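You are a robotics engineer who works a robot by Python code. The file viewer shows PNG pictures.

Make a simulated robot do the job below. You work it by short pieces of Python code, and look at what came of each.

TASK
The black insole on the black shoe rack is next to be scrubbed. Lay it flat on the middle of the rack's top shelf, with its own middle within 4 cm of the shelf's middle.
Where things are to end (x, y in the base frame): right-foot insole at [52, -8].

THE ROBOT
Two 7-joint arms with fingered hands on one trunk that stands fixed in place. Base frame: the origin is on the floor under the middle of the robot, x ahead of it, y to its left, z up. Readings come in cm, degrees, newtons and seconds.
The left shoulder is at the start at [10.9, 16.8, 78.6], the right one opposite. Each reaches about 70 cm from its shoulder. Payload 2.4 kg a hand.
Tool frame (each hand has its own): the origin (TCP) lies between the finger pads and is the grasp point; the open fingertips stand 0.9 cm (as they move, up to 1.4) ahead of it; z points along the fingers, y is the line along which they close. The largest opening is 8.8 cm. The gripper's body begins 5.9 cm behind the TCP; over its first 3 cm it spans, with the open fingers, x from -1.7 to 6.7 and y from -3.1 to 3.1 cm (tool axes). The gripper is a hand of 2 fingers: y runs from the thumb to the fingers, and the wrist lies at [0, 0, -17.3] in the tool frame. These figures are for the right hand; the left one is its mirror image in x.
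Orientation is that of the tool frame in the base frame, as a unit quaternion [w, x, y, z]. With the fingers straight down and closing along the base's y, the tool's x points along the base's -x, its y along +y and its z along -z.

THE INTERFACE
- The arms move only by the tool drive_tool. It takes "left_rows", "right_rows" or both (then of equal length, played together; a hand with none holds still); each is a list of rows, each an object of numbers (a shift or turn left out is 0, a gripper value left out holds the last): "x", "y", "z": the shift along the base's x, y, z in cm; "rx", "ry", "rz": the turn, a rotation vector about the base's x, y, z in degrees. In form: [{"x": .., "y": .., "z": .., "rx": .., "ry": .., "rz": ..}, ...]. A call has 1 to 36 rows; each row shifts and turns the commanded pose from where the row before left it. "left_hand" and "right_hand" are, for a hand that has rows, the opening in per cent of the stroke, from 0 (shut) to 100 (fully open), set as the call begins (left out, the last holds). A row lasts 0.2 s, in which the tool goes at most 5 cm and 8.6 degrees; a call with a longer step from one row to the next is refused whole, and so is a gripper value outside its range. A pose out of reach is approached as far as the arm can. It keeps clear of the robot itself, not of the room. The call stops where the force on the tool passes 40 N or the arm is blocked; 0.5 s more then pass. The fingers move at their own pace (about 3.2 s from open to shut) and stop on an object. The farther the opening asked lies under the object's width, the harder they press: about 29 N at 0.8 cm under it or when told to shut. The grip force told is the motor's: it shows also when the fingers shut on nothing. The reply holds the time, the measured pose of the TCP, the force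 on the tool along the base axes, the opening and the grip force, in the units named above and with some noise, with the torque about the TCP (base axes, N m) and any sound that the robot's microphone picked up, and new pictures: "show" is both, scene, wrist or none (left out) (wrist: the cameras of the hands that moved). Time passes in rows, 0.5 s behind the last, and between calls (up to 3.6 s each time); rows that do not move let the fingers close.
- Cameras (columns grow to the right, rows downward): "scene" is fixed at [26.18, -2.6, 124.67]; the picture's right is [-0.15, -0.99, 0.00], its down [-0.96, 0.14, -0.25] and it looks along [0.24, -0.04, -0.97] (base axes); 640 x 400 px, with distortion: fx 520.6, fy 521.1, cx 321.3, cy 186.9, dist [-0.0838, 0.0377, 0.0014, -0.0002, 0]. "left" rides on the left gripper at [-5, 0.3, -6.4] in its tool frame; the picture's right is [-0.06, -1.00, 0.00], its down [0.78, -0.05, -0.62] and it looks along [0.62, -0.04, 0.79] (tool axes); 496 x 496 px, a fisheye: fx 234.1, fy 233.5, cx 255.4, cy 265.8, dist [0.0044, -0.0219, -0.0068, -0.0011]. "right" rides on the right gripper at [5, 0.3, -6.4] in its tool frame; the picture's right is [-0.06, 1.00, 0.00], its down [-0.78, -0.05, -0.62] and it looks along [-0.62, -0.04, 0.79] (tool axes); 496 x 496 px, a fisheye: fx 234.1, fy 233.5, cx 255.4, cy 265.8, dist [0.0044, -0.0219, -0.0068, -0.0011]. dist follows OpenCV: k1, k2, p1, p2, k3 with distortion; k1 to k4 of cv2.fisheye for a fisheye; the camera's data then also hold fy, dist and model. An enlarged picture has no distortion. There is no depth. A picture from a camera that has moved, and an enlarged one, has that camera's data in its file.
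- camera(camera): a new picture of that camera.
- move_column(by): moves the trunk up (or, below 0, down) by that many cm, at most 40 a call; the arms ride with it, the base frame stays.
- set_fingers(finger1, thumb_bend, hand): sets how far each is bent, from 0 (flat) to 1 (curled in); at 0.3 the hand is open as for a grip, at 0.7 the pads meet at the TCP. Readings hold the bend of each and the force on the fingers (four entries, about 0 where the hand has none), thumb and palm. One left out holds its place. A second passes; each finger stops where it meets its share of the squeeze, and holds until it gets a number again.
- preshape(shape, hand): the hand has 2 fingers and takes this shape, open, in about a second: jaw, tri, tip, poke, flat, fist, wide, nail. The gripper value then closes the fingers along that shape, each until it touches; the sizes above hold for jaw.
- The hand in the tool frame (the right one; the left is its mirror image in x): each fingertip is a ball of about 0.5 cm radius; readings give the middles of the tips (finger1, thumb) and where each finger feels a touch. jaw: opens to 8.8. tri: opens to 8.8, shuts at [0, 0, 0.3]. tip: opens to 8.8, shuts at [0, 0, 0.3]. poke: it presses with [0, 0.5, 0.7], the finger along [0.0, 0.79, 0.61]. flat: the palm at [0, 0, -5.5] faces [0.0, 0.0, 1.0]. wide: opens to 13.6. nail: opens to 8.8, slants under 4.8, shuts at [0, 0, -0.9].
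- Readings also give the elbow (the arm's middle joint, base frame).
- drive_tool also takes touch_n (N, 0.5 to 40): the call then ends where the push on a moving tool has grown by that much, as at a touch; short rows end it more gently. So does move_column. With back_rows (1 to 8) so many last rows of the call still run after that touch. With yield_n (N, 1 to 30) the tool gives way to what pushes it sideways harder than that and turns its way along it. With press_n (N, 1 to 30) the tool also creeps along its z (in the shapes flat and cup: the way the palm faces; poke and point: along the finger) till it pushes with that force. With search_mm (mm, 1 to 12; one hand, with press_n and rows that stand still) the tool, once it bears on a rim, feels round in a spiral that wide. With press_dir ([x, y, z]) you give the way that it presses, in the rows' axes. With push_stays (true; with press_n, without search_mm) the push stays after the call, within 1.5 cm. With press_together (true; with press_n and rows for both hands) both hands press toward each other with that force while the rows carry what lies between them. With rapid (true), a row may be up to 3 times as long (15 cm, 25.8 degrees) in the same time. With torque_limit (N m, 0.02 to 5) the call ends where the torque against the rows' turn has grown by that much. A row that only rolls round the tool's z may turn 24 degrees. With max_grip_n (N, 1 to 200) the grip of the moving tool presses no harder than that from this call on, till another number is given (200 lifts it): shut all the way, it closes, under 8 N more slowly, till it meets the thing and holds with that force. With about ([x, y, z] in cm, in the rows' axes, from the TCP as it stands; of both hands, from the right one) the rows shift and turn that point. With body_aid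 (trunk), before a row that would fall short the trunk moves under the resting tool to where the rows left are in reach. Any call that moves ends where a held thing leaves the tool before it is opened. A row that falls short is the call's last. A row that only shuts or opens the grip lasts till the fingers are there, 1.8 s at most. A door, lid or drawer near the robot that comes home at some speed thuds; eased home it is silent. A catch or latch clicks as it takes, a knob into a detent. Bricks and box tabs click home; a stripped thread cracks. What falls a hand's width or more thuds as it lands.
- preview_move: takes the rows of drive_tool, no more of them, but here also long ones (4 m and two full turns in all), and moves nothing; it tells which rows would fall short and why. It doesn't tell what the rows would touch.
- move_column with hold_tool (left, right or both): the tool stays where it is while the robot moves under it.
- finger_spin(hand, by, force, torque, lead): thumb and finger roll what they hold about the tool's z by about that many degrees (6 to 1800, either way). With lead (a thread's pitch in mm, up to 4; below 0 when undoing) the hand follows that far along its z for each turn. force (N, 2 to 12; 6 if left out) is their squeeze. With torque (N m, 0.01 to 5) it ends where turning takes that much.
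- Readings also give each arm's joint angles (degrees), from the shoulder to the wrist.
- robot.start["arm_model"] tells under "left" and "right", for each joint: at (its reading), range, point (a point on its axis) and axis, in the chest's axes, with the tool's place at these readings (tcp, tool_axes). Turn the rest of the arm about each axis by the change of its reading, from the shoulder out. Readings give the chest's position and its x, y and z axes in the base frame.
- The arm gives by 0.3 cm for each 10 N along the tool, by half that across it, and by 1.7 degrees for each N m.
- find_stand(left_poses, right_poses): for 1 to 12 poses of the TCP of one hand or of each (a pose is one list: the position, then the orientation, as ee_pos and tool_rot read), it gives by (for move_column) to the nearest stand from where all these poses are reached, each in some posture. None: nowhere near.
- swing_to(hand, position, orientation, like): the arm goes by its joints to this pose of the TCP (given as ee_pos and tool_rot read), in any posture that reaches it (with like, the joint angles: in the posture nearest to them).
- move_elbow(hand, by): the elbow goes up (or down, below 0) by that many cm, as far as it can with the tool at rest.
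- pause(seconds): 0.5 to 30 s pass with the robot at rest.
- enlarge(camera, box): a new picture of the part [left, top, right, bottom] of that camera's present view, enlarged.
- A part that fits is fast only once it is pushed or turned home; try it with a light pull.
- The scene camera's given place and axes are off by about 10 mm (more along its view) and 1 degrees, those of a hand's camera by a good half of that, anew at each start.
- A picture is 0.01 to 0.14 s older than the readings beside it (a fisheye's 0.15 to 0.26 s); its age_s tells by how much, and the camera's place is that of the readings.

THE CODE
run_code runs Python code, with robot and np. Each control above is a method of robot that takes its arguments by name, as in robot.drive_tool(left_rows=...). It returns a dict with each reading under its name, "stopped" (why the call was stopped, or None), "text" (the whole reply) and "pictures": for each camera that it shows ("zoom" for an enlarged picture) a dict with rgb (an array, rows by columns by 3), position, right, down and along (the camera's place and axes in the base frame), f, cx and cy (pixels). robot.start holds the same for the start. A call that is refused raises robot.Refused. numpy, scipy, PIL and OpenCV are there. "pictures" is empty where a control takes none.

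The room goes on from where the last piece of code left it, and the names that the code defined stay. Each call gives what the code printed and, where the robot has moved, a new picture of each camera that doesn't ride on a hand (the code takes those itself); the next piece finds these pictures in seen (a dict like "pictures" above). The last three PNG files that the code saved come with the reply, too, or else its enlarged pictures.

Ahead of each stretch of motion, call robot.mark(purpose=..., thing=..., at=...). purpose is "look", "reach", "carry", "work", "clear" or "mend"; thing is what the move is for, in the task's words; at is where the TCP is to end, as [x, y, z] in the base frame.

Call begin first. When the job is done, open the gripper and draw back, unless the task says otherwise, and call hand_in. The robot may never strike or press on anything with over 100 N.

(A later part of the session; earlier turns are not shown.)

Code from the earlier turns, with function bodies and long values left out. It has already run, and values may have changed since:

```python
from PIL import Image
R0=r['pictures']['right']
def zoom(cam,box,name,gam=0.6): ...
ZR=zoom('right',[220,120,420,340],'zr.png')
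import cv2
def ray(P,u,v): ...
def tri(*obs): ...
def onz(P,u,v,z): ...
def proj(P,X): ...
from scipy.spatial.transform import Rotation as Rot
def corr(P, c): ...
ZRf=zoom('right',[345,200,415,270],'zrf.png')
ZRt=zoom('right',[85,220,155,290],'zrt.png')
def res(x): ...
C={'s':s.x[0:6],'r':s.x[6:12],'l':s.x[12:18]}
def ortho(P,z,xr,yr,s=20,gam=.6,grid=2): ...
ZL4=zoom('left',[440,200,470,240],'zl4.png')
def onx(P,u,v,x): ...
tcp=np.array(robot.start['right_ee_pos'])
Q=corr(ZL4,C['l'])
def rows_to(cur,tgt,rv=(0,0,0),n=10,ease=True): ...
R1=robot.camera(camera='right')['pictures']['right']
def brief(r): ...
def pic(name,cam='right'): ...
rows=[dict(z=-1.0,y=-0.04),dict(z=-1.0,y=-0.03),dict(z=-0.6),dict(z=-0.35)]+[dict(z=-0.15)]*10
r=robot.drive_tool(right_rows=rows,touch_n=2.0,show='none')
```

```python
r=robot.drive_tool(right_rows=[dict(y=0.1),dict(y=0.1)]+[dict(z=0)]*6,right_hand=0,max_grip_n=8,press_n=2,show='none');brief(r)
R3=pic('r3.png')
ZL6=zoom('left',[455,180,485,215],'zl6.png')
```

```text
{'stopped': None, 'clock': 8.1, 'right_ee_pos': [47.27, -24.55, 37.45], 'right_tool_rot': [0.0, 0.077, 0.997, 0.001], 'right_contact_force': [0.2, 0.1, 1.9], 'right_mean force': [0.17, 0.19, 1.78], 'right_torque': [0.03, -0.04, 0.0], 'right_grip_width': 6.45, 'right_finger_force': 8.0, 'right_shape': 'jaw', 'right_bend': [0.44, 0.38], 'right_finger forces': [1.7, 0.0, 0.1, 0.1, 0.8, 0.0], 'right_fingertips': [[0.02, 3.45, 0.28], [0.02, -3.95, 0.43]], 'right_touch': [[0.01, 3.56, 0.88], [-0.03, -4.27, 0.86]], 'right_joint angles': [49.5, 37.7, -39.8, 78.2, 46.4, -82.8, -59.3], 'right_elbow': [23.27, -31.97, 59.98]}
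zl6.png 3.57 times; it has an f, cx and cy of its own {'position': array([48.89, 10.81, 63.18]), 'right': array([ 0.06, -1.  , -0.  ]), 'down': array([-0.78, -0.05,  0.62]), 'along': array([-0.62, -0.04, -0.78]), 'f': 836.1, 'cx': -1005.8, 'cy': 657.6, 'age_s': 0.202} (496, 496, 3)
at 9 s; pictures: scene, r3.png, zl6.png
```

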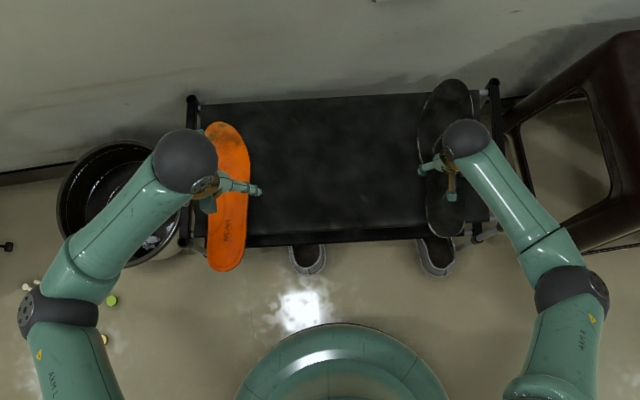

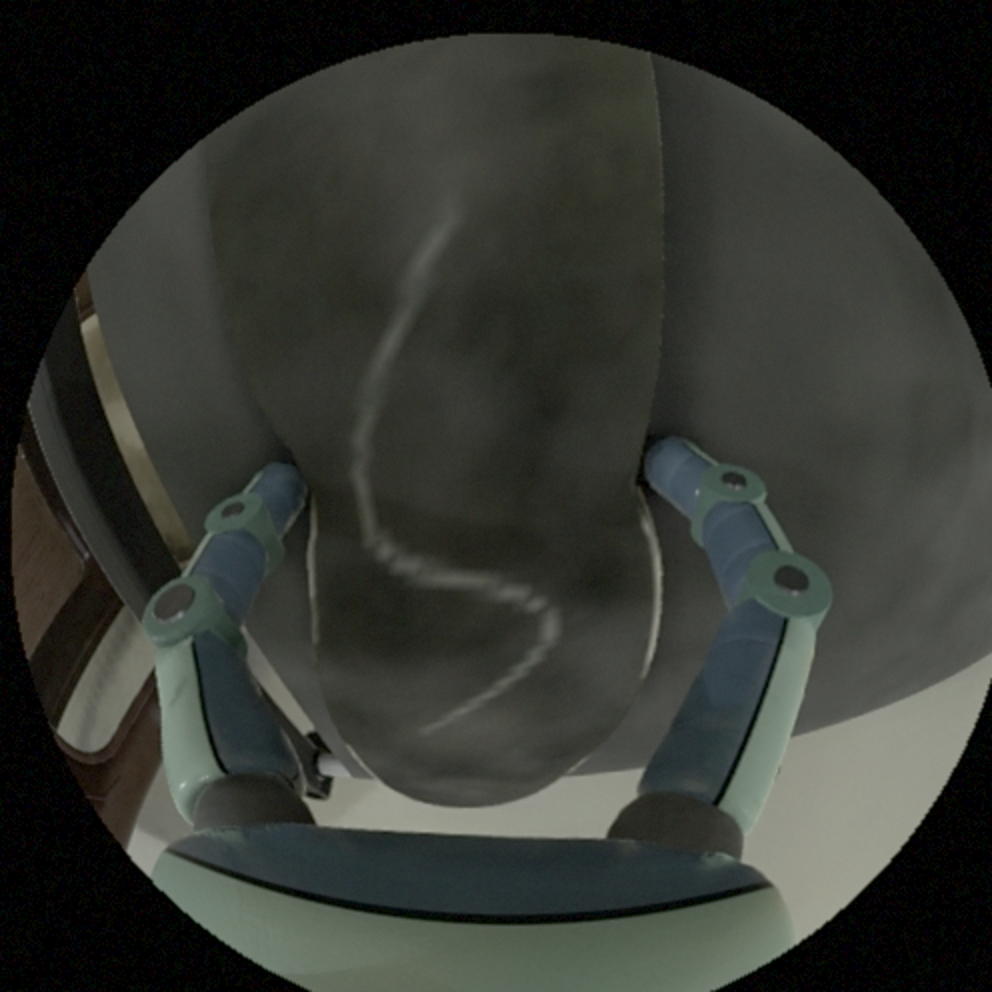

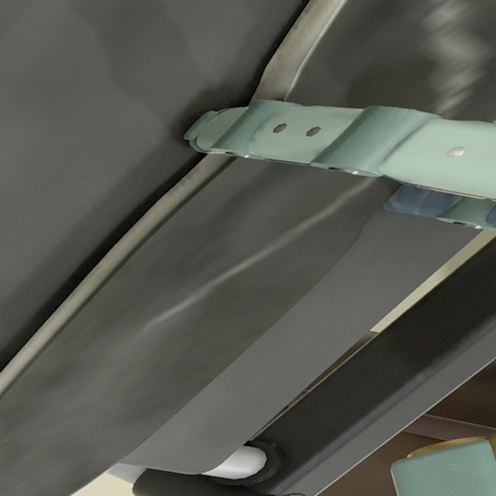

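```python
c=robot.camera(camera='right');print(c['text'],[k for k in c])
R4=pic('r4.png')
ZL6=zoom('left',[450,170,490,225],'zl6.png')
ZS6=zoom('scene',[400,70,500,245],'zs6.png')
```

```text
taken ['stopped', 'text', 'taken', 'pictures']
zl6.png 1.11 times; it has an f, cx and cy of its own {'position': array([48.89, 10.81, 63.18]), 'right': array([ 0.06, -1.  , -0.  ]), 'down': array([-0.78, -0.05,  0.62]), 'along': array([-0.62, -0.04, -0.78]), 'f': 260.3, 'cx': -62.4, 'cy': 558.0, 'age_s': 0.202} (496, 496, 3)
zs6.png 2.24 times; it has an f, cx and cy of its own {'position': array([ 26.18,  -2.6 , 124.67]), 'right': array([-0.15, -0.99,  0.  ]), 'down': array([-0.96,  0.14, -0.25]), 'along': array([ 0.24, -0.04, -0.97]), 'f': 1165.9, 'cx': 28.5, 'cy': 265.6, 'age_s': 0.133} (397, 640, 3)
at 9 s; pictures: r4.png, zl6.png, zs6.png
```

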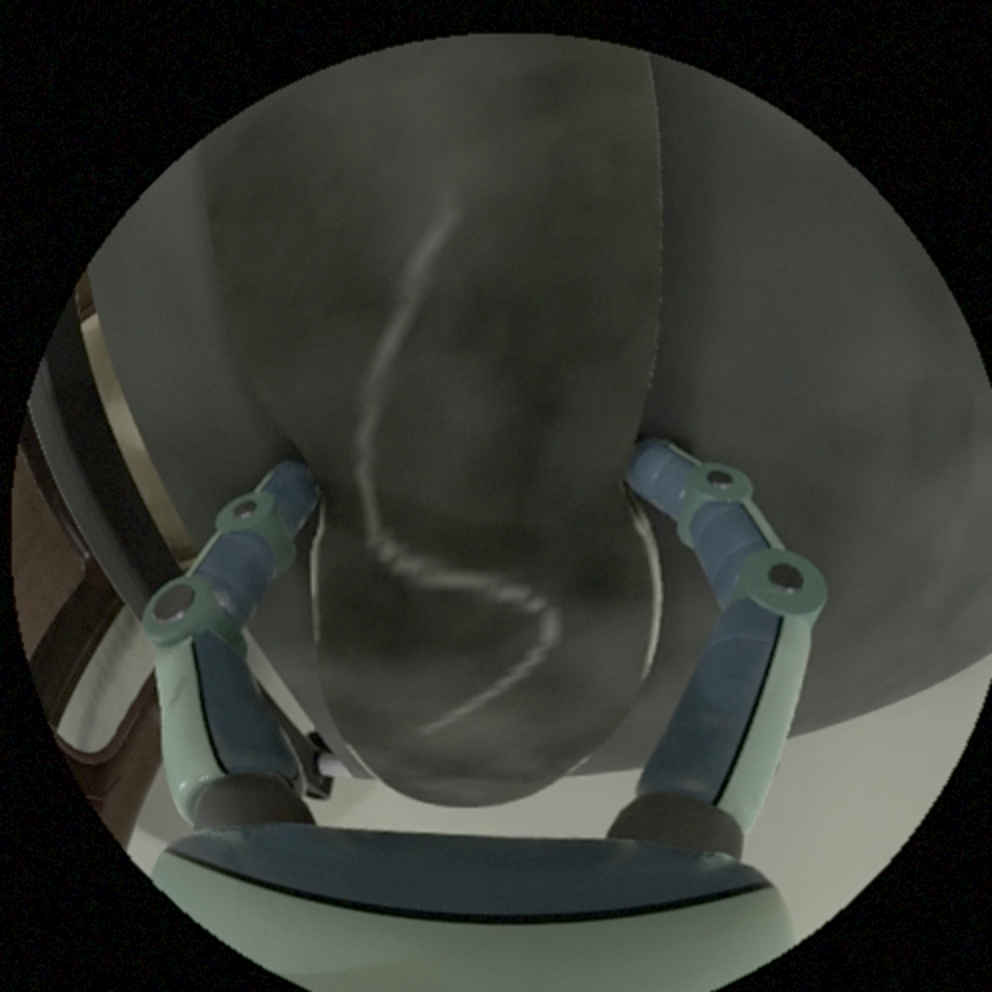

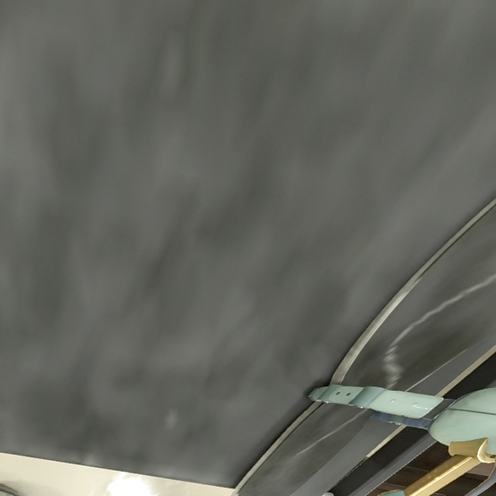

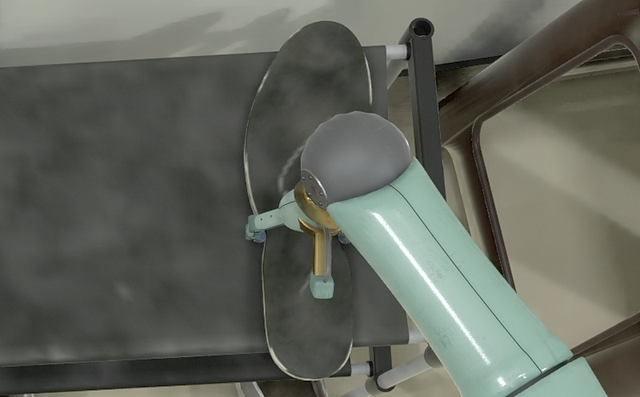

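```python
robot.mark(purpose='carry',thing='black insole',at=[48.4,-7.0,37.6])
r=robot.drive_tool(right_rows=[dict(z=0.4),dict(z=0.7),dict(z=0.8),dict(z=0.8),dict(z=0.8),dict(z=0.5)],show='none');brief(r)
R5=pic('r5.png')
ZL7=zoom('left',[440,170,496,260],'zl7.png')
ZS7=zoom('scene',[400,70,500,245],'zs7.png')
```

```text
{'stopped': 'stopped in row 6 (right hand): the held thing left the tool; the commanded pose is now the measured one', 'clock': 10.1, 'right_ee_pos': [47.21, -24.6, 40.88], 'right_tool_rot': [0.0, 0.077, 0.997, 0.001], 'right_contact_force': [0.6, -0.4, -0.6], 'right_torque': [0.02, 0.0, 0.0], 'right_grip_width': 0.63, 'right_finger_force': 0.1, 'right_shape': 'jaw', 'right_bend': [0.7, 0.65], 'right_finger forces': [0.1, 0.0, 0.1, 0.1, 0.0, 0.0], 'right_fingertips': [[-0.02, 0.56, 0.3], [0.04, -0.97, 0.27]], 'right_joint angles': [50.6, 40.4, -38.3, 84.9, 48.4, -88.5, -56.9], 'right_elbow': [23.42, -32.92, 60.79]}
   stopped in row 6 (right hand): the held thing left the tool; the commanded pose is now the measured one
zl7.png 1.00 times; it has an f, cx and cy of its own {'position': array([48.89, 10.8 , 63.18]), 'right': array([ 0.06, -1.  , -0.  ]), 'down': array([-0.78, -0.05,  0.62]), 'along': array([-0.62, -0.04, -0.78]), 'f': 234.8, 'cx': -7.7, 'cy': 503.4, 'age_s': 0.21} (496, 496, 3)
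zs7.png 2.24 times; it has an f, cx and cy of its own {'position': array([ 26.18,  -2.6 , 124.67]), 'right': array([-0.15, -0.99,  0.  ]), 'down': array([-0.96,  0.14, -0.25]), 'along': array([ 0.24, -0.04, -0.97]), 'f': 1165.9, 'cx': 28.5, 'cy': 265.6, 'age_s': 0.141} (397, 640, 3)
at 10 s; pictures: scene, r5.png, zl7.png, zs7.png
```

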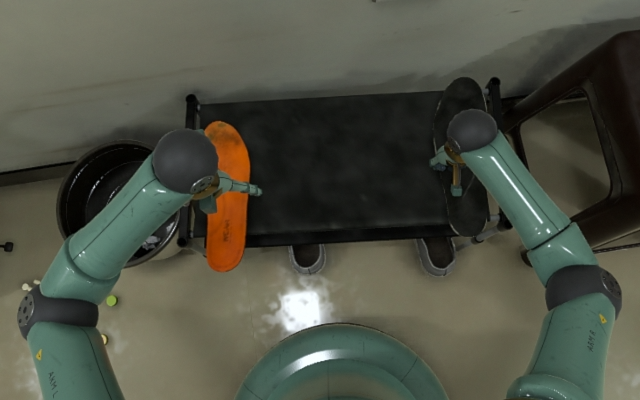

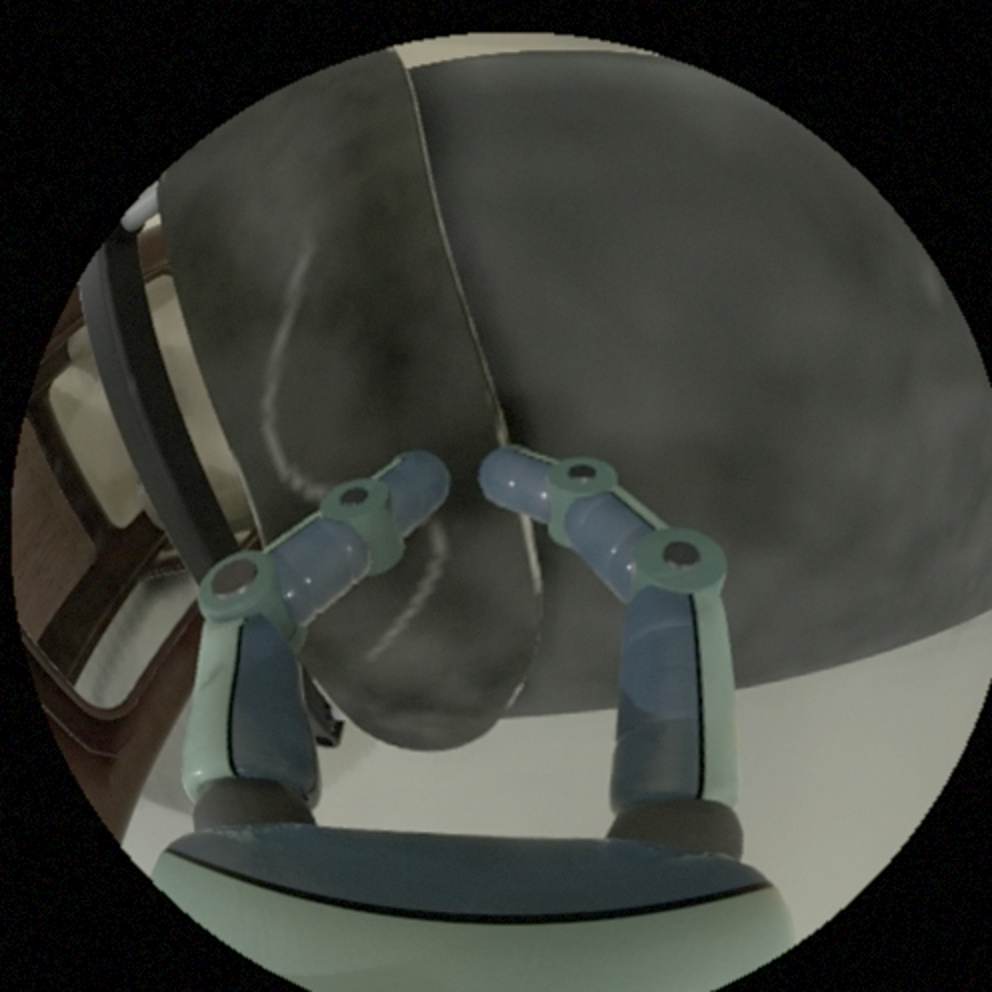

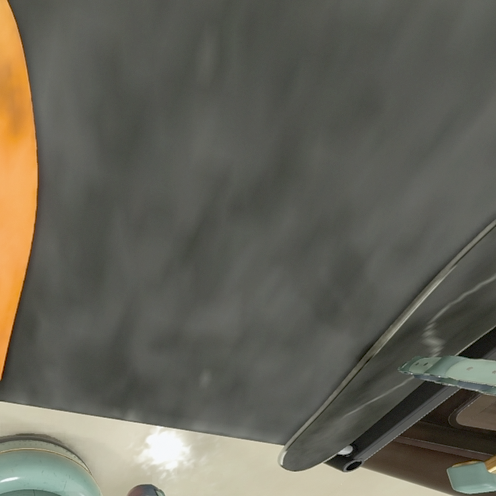

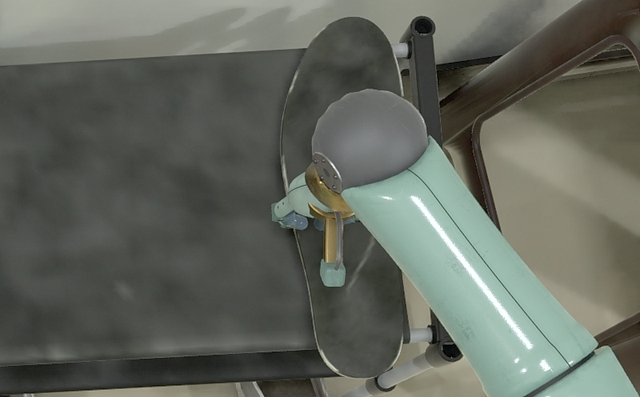

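```python
R6=pic('r6.png')
ZS7=zoom('scene',[430,140,510,245],'zs7.png')
ZSa=robot.enlarge(camera='scene',box=[400,70,510,245])['pictures']['zoom']
ZLa=robot.enlarge(camera='left',box=[400,130,496,260])['pictures']['zoom']
Image.fromarray(np.hstack([ortho(corr(R6,C['r']),37.25,(32,68),(-42,-20)),ortho(corr(ZSa,C['s']),37.25,(32,68),(-42,-20)),ortho(corr(ZLa,C['l']),37.25,(32,68),(-42,-20))])).save('o.png')
```

```text
zs7.png 3.74 times; it has an f, cx and cy of its own {'position': array([ 26.18,  -2.6 , 124.67]), 'right': array([-0.15, -0.99,  0.  ]), 'down': array([-0.96,  0.14, -0.25]), 'along': array([ 0.24, -0.04, -0.97]), 'f': 1945.1, 'cx': -240.7, 'cy': 177.6, 'age_s': 0.141} (397, 640, 3)
at 10 s; pictures: r6.png, zs7.png, o.png
```

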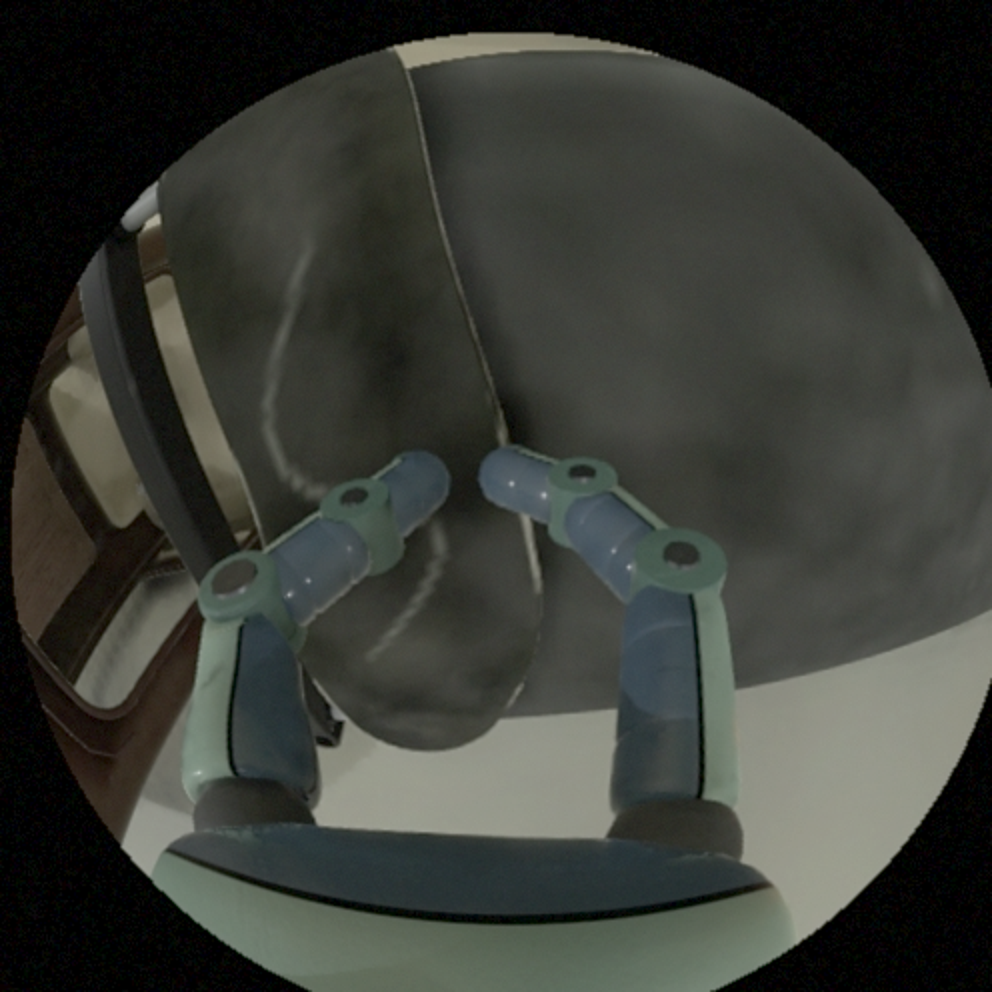

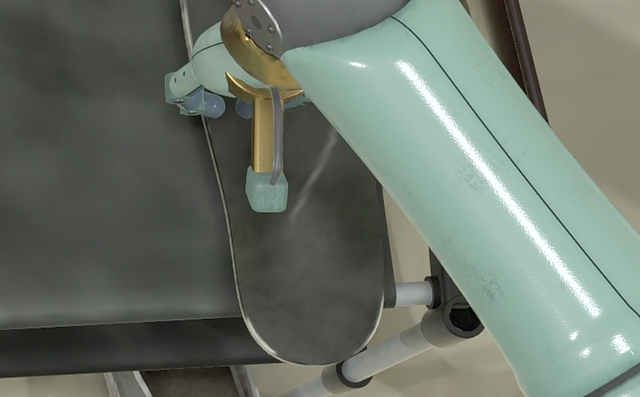

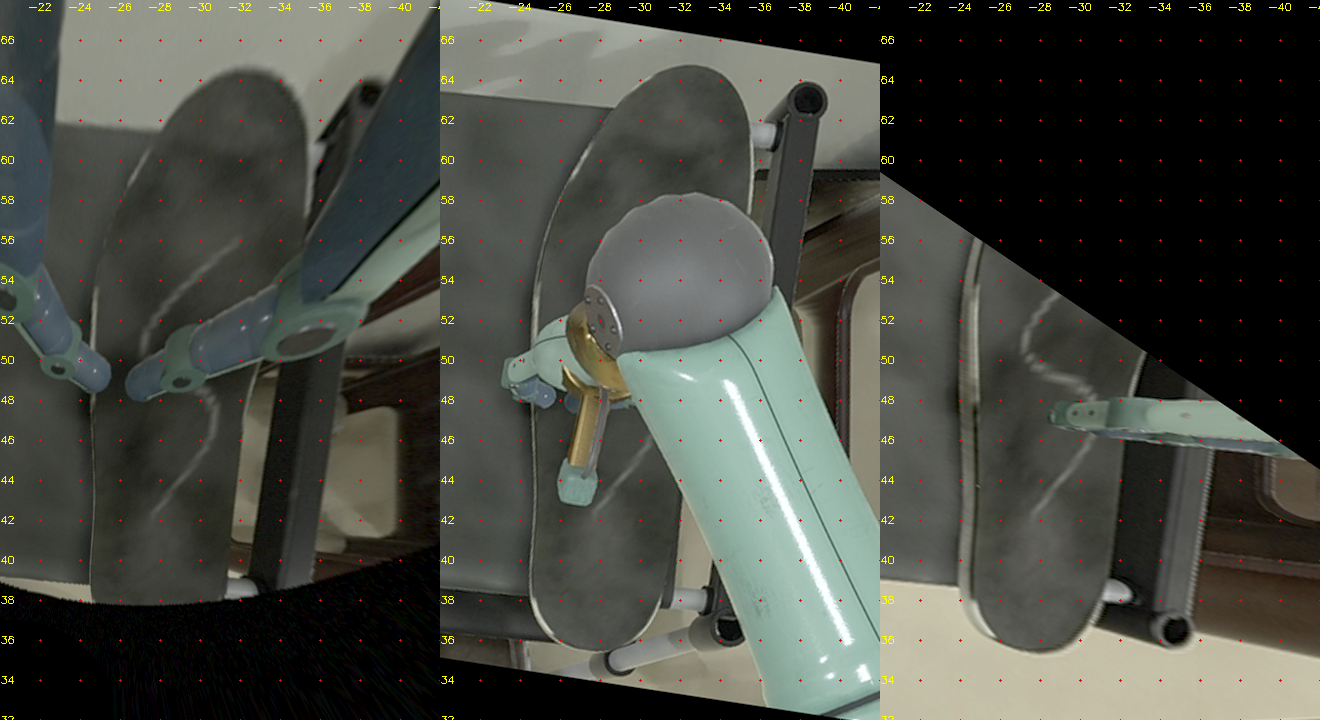

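```python
robot.mark(purpose='mend',thing='black insole',at=[47.9,-28.45,37.5])
cur=np.array(r['right_ee_pos'])
r=robot.drive_tool(right_rows=rows_to(cur,[47.9,-28.4,39.2],(0,0,3.5),14),right_hand=100,show='none');brief(r)
R7=pic('r7.png')
def tips(r):
    q=r['right_tool_rot'];Rm=Rot.from_quat([q[1],q[2],q[3],q[0]]).as_matrix()
    return [np.array(r['right_ee_pos'])+Rm@np.array(t) for t in r['right_fingertips']]
im=ortho(corr(R7,C['r']),37.25,(40,58),(-38,-19),s=40,grid=1)
for t in tips(r):
    print(t);cv2.circle(im,(int((-19-t[1])*40),int((58-t[0])*40)),20,(0,255,0),1)
Image.fromarray(im).save('o.png')
```

```text
{'stopped': None, 'clock': 13.2, 'right_ee_pos': [48.02, -28.38, 39.14], 'right_tool_rot': [-0.002, 0.046, 0.999, 0.002], 'right_contact_force': [0.2, 0.1, -0.4], 'right_torque': [-0.01, -0.02, 0.01], 'right_grip_width': 8.74, 'right_finger_force': 0.2, 'right_shape': 'jaw', 'right_bend': [0.3, 0.3], 'right_finger forces': [0.0, 0.0, 0.1, 0.0, 0.0, 0.0], 'right_fingertips': [[-0.01, 4.88, 0.42], [-0.06, -5.02, 0.29]], 'right_joint angles': [51.6, 41.6, -38.1, 75.7, 50.5, -83.3, -68.2], 'right_elbow': [23.67, -33.6, 61.1]}
[ 48.48 -23.52  38.74]
[ 47.62 -33.38  38.83]
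at 13 s; pictures: scene, r7.png, o.png
```

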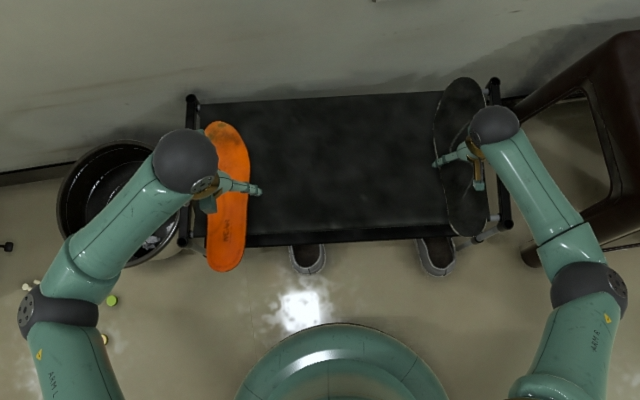

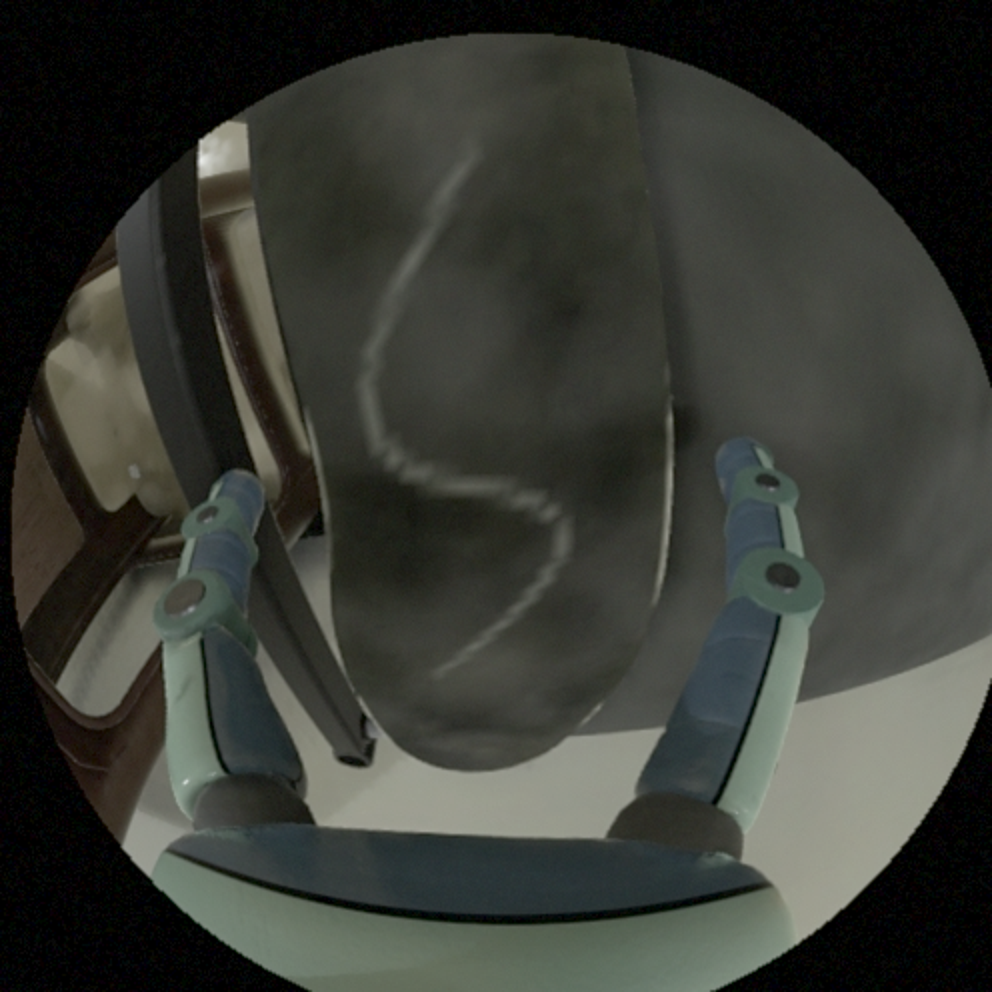

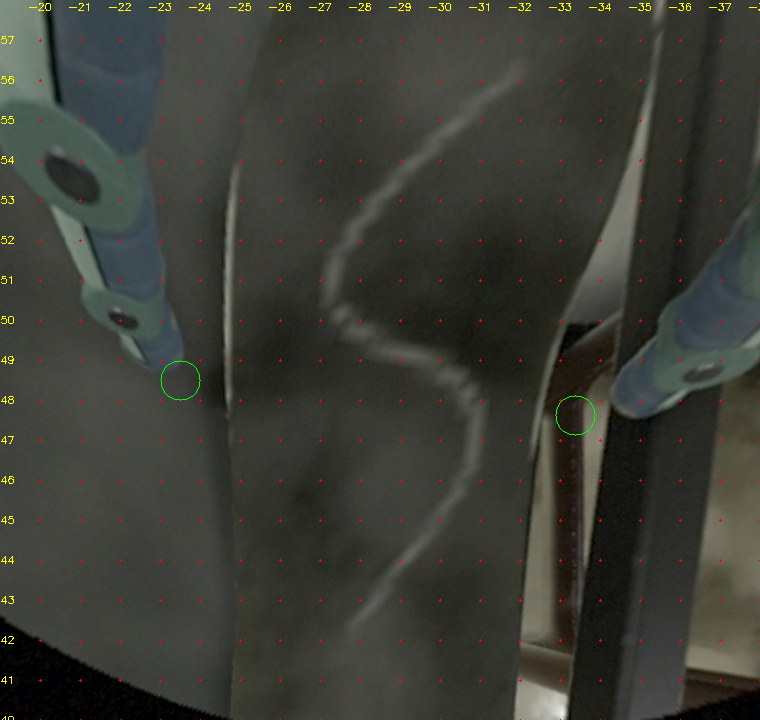

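```python
r=robot.drive_tool(right_rows=[dict(z=-0.5,y=-0.08),dict(z=-0.5,y=-0.07),dict(z=-0.35),dict(z=-0.17),dict(z=-0.12)],touch_n=2.5,show='none');brief(r)
R8=pic('r8.png')
if r['right_ee_pos'][2]<37.68:
    r=robot.drive_tool(right_rows=[dict(z=0)]*4,right_hand=81,max_grip_n=4,show='none');brief(r)
    R9=pic('r9.png')
    print(tips(r))
    ZL9=zoom('left',[462,185,490,217],'zl9.png')
```

```text
{'stopped': None, 'clock': 14.5, 'right_ee_pos': [48.06, -28.59, 37.64], 'right_tool_rot': [-0.001, 0.045, 0.999, 0.004], 'right_contact_force': [0.1, -0.9, -0.3], 'right_torque': [0.03, 0.0, 0.01], 'right_grip_width': 8.74, 'right_finger_force': 0.1, 'right_shape': 'jaw', 'right_bend': [0.3, 0.3], 'right_finger forces': [0.6, 0.0, 0.0, 0.0, 0.1, 0.0], 'right_fingertips': [[0.02, 4.94, 0.32], [-0.06, -5.02, 0.29]], 'right_touch': [[-0.08, 4.87, 0.8], None], 'right_joint angles': [51.3, 40.2, -38.6, 72.2, 49.7, -80.6, -69.8], 'right_elbow': [23.74, -32.71, 60.86]}
{'stopped': None, 'clock': 15.8, 'right_ee_pos': [48.06, -28.6, 37.67], 'right_tool_rot': [0.0, 0.045, 0.999, 0.003], 'right_contact_force': [-0.3, -1.1, 0.5], 'right_mean force': [0.23, 0.1, 0.76], 'right_torque': [-0.07, -0.05, -0.02], 'right_grip_width': 7.33, 'right_finger_force': 4.1, 'right_shape': 'jaw', 'right_bend': [0.39, 0.36], 'right_finger forces': [0.1, 0.0, 0.0, 0.1, 0.4, 0.0], 'right_fingertips': [[0.08, 4.01, 0.41], [0.05, -4.19, 0.41]], 'right_touch': [None, [-0.01, -4.22, 0.89]], 'right_joint angles': [51.3, 40.2, -38.6, 72.2, 49.7, -80.7, -69.8], 'right_elbow': [23.74, -32.71, 60.86]}
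[array([ 48.34, -24.6 ,  37.28]), array([ 47.63, -32.77,  37.23])]
zl9.png 3.49 times; it has an f, cx and cy of its own {'position': array([48.89, 10.8 , 63.18]), 'right': array([ 0.06, -1.  , -0.  ]), 'down': array([-0.78, -0.05,  0.62]), 'along': array([-0.62, -0.04, -0.78]), 'f': 817.6, 'cx': -1050.3, 'cy': 639.2, 'age_s': 0.209} (496, 496, 3)
at 16 s; pictures: scene, r8.png, r9.png, zl9.png
```

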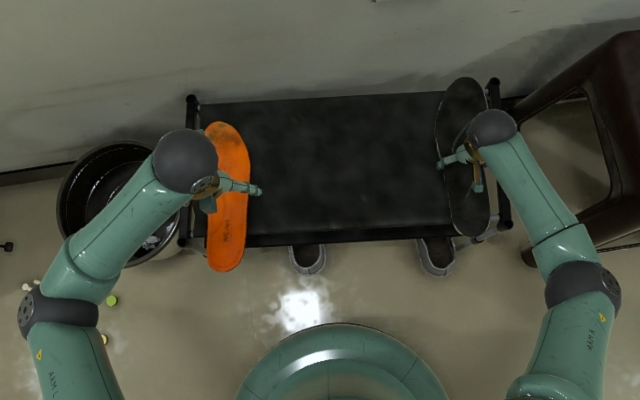

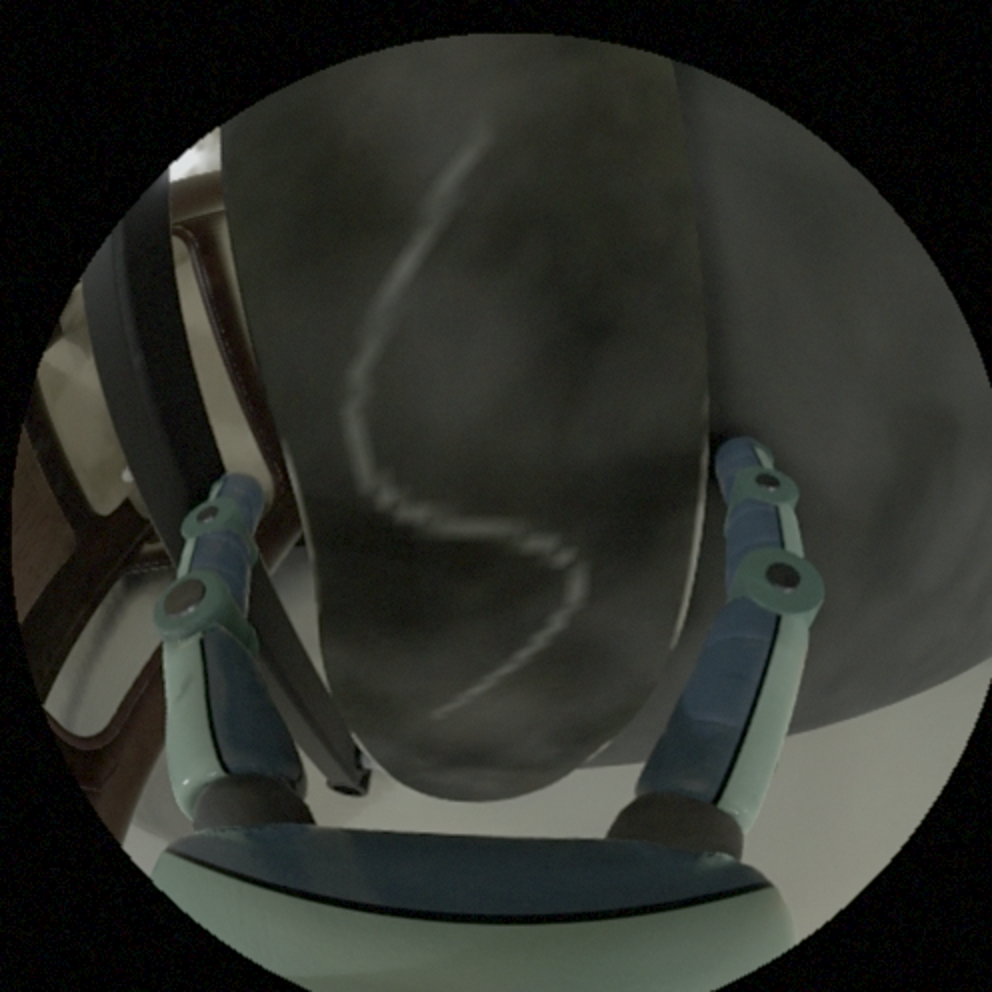

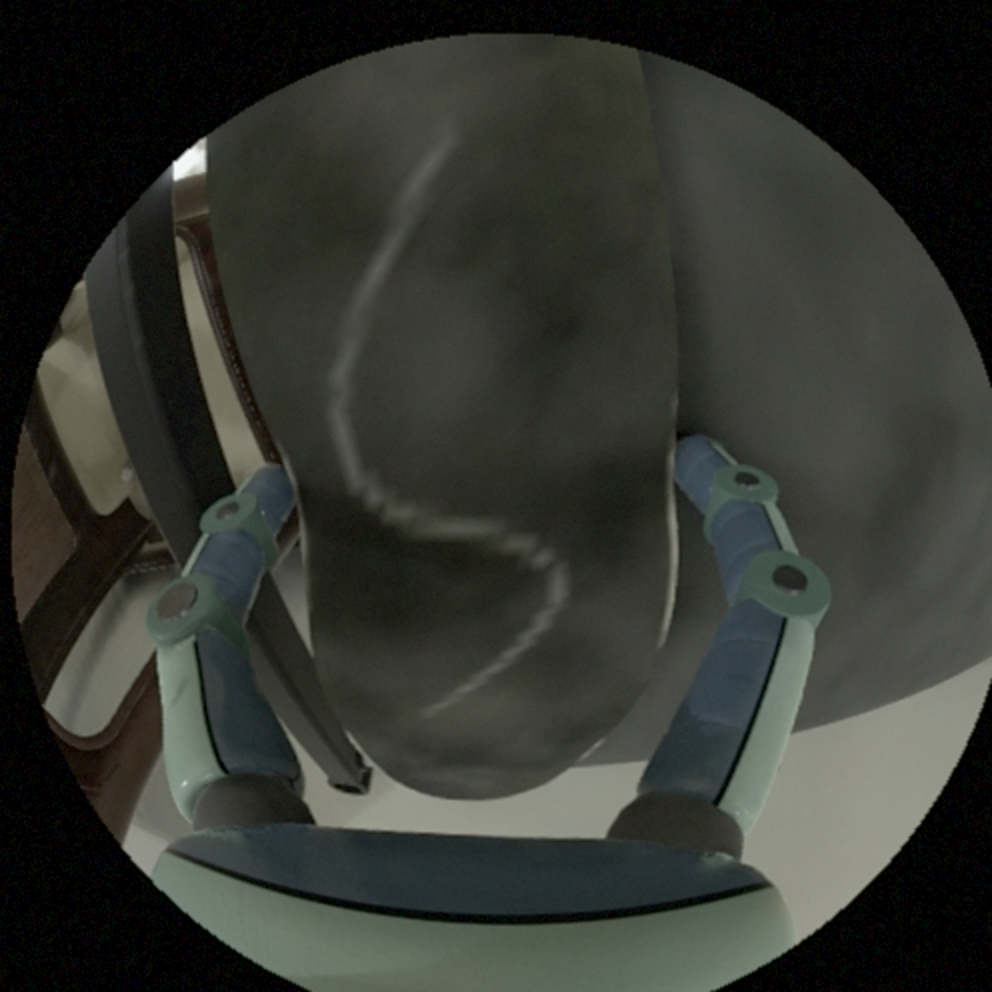

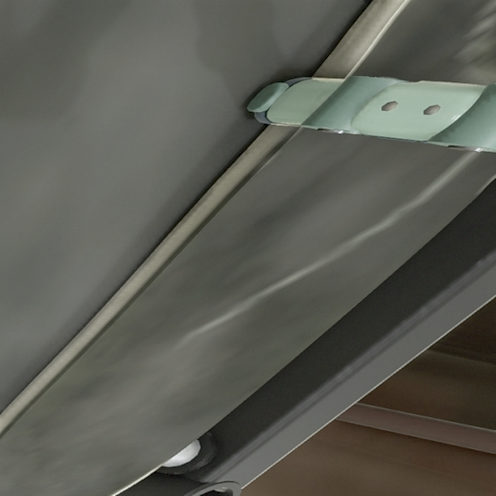

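```python
cur=np.array(r['right_ee_pos']);tgt=cur+[1.8,21.7,0]
robot.mark(purpose='carry',thing='black insole',at=[float(v) for v in tgt])
w=np.array([0.3,0.6]+[1]*16+[0.6,0.3]);w/=w.sum()
r=robot.drive_tool(right_rows=[dict(x=1.8*k,y=21.7*k) for k in w],touch_n=6,show='none');brief(r)
R10=pic('r10.png')
ZSb=zoom('scene',[170,60,530,285],'zs.png')
Lb=robot.camera(camera='left')['pictures']['left']
Image.fromarray(np.hstack([ortho(corr(R10,C['r']),37.25,(34,70),(-19,3)),ortho(corr(ZSb,C['s']),37.25,(34,70),(-19,3)),ortho(corr(Lb,C['l']),37.25,(34,70),(-19,3))])).save('o.png')
```

```text
{'stopped': None, 'clock': 25.0, 'right_ee_pos': [49.84, -6.75, 37.54], 'right_tool_rot': [0.0, 0.045, 0.999, 0.002], 'right_contact_force': [0.2, 0.2, 0.2], 'right_torque': [0.0, -0.01, 0.03], 'right_grip_width': 7.05, 'right_finger_force': 0.7, 'right_shape': 'jaw', 'right_bend': [0.37, 0.38], 'right_finger forces': [0.0, 0.0, 0.0, 0.1, 0.4, 0.0], 'right_fingertips': [[-0.03, 4.27, 0.31], [-0.02, -4.28, 0.35]], 'right_joint angles': [58.8, 12.5, -49.2, 67.7, 35.3, -87.3, -47.7], 'right_elbow': [28.81, -20.47, 58.69]}
zs.png 1.74 times; it has an f, cx and cy of its own {'position': array([ 26.18,  -2.6 , 124.67]), 'right': array([-0.15, -0.99,  0.  ]), 'down': array([-0.96,  0.14, -0.25]), 'along': array([ 0.24, -0.04, -0.97]), 'f': 903.8, 'cx': 268.3, 'cy': 224.3, 'age_s': 0.114} (397, 640, 3)
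at 25 s; pictures: scene, r10.png, zs.png, o.png
```

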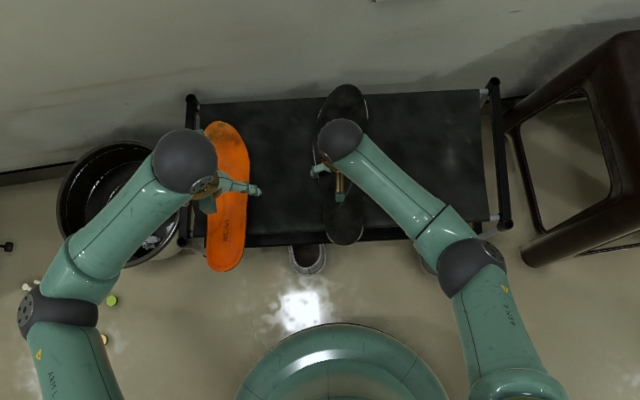

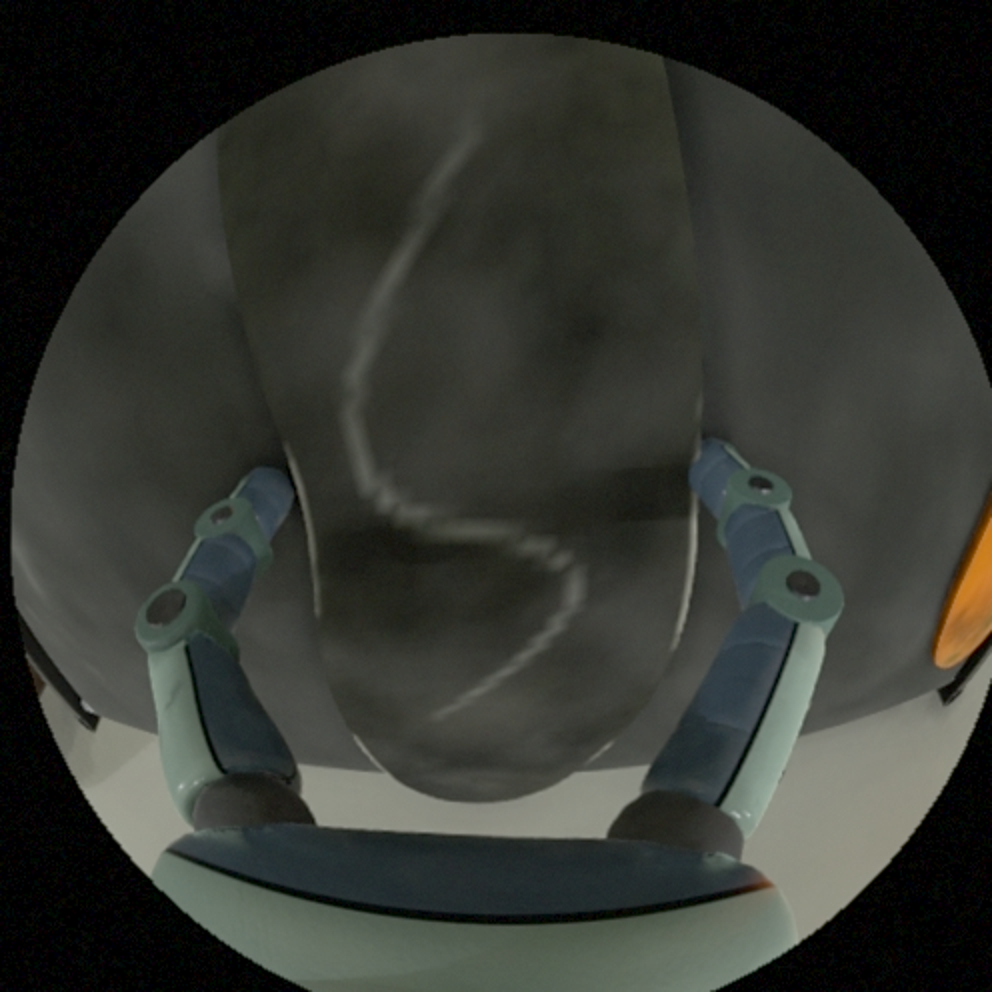

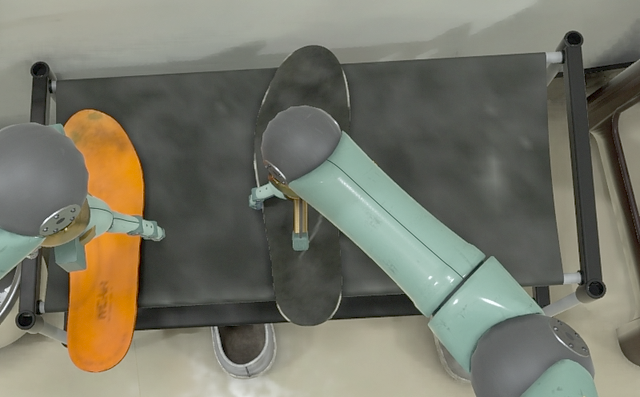

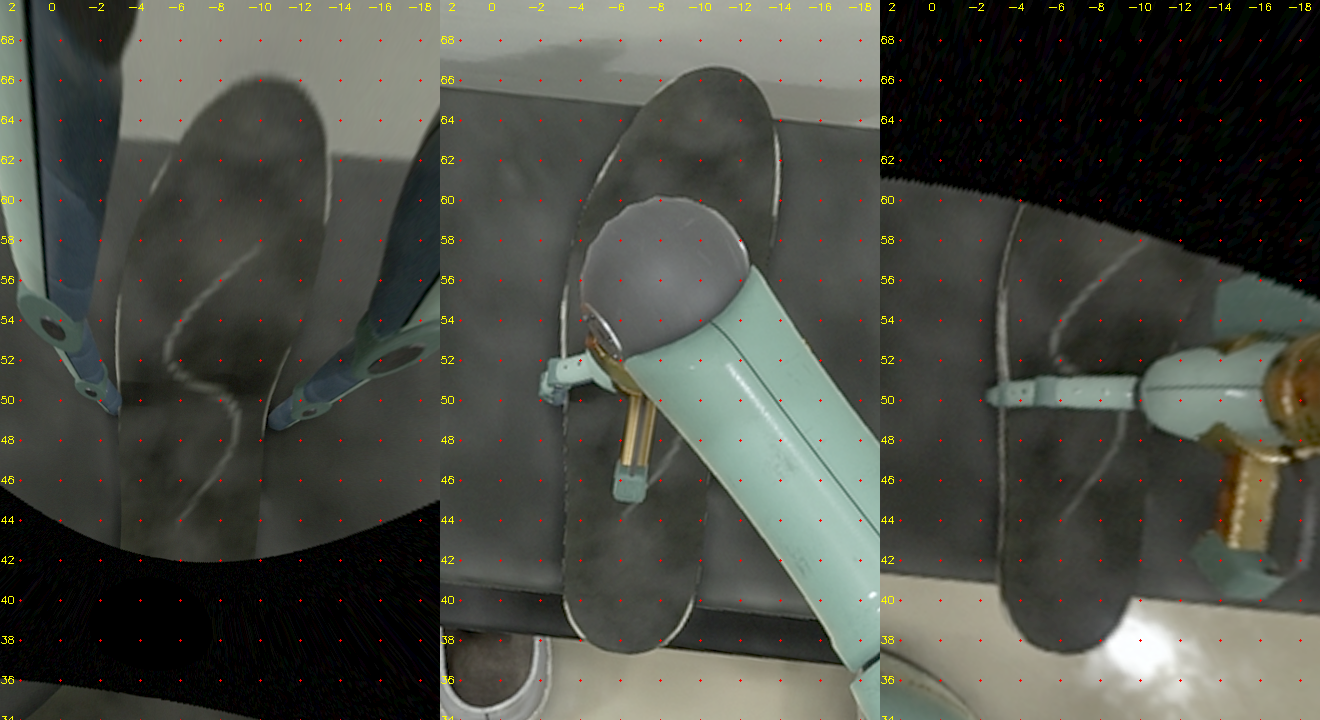

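```python
cur=np.array(r['right_ee_pos'])
rows=[dict(z=0.03),dict(z=0.03),dict(z=0.04),dict(z=0.5),dict(z=1.3),dict(z=2.0,x=-0.2,y=-0.4),dict(z=2.4,x=-0.7,y=-1.3),dict(z=2.4,x=-1.2,y=-2.3),dict(z=2.2,x=-1.5,y=-3.0),dict(z=1.8,x=-1.6,y=-3.2),dict(z=1.2,x=-1.4,y=-2.8),dict(z=0.7,x=-1.0,y=-2.0),dict(z=0.3,x=-0.4,y=-0.8)]
end=cur+[sum(q.get(k,0) for q in rows) for k in 'xyz']
robot.mark(purpose='clear',thing='black insole',at=[float(v) for v in end])
r=robot.drive_tool(right_rows=rows,right_hand=100,show='none');brief(r)
ZSc=zoom('scene',[170,60,530,285],'zs.png')
R11=pic('r11.png')
Image.fromarray(ortho(corr(ZSc,C['s']),37.25,(32,72),(-42,26),s=16,grid=4)).save('o.png')
```

```text
{'stopped': None, 'clock': 28.4, 'right_ee_pos': [41.66, -22.69, 52.55], 'right_tool_rot': [0.0, 0.045, 0.999, 0.003], 'right_contact_force': [0.1, -0.7, -0.1], 'right_torque': [0.03, 0.0, 0.01], 'right_grip_width': 8.66, 'right_finger_force': 0.0, 'right_shape': 'jaw', 'right_bend': [0.3, 0.31], 'right_finger forces': [0.0, 0.0, 0.1, 0.0, 0.0, 0.0], 'right_fingertips': [[0.0, 4.92, 0.28], [0.05, -4.95, 0.32]], 'right_joint angles': [55.5, 55.9, -39.8, 115.9, 65.0, -101.2, -40.4], 'right_elbow': [22.09, -38.21, 66.44]}
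zs.png 1.74 times; it has an f, cx and cy of its own {'position': array([ 26.18,  -2.6 , 124.67]), 'right': array([-0.15, -0.99,  0.  ]), 'down': array([-0.96,  0.14, -0.25]), 'along': array([ 0.24, -0.04, -0.97]), 'f': 903.8, 'cx': 268.3, 'cy': 224.3, 'age_s': 0.137} (397, 640, 3)
at 28 s; pictures: scene, zs.png, r11.png, o.png
```

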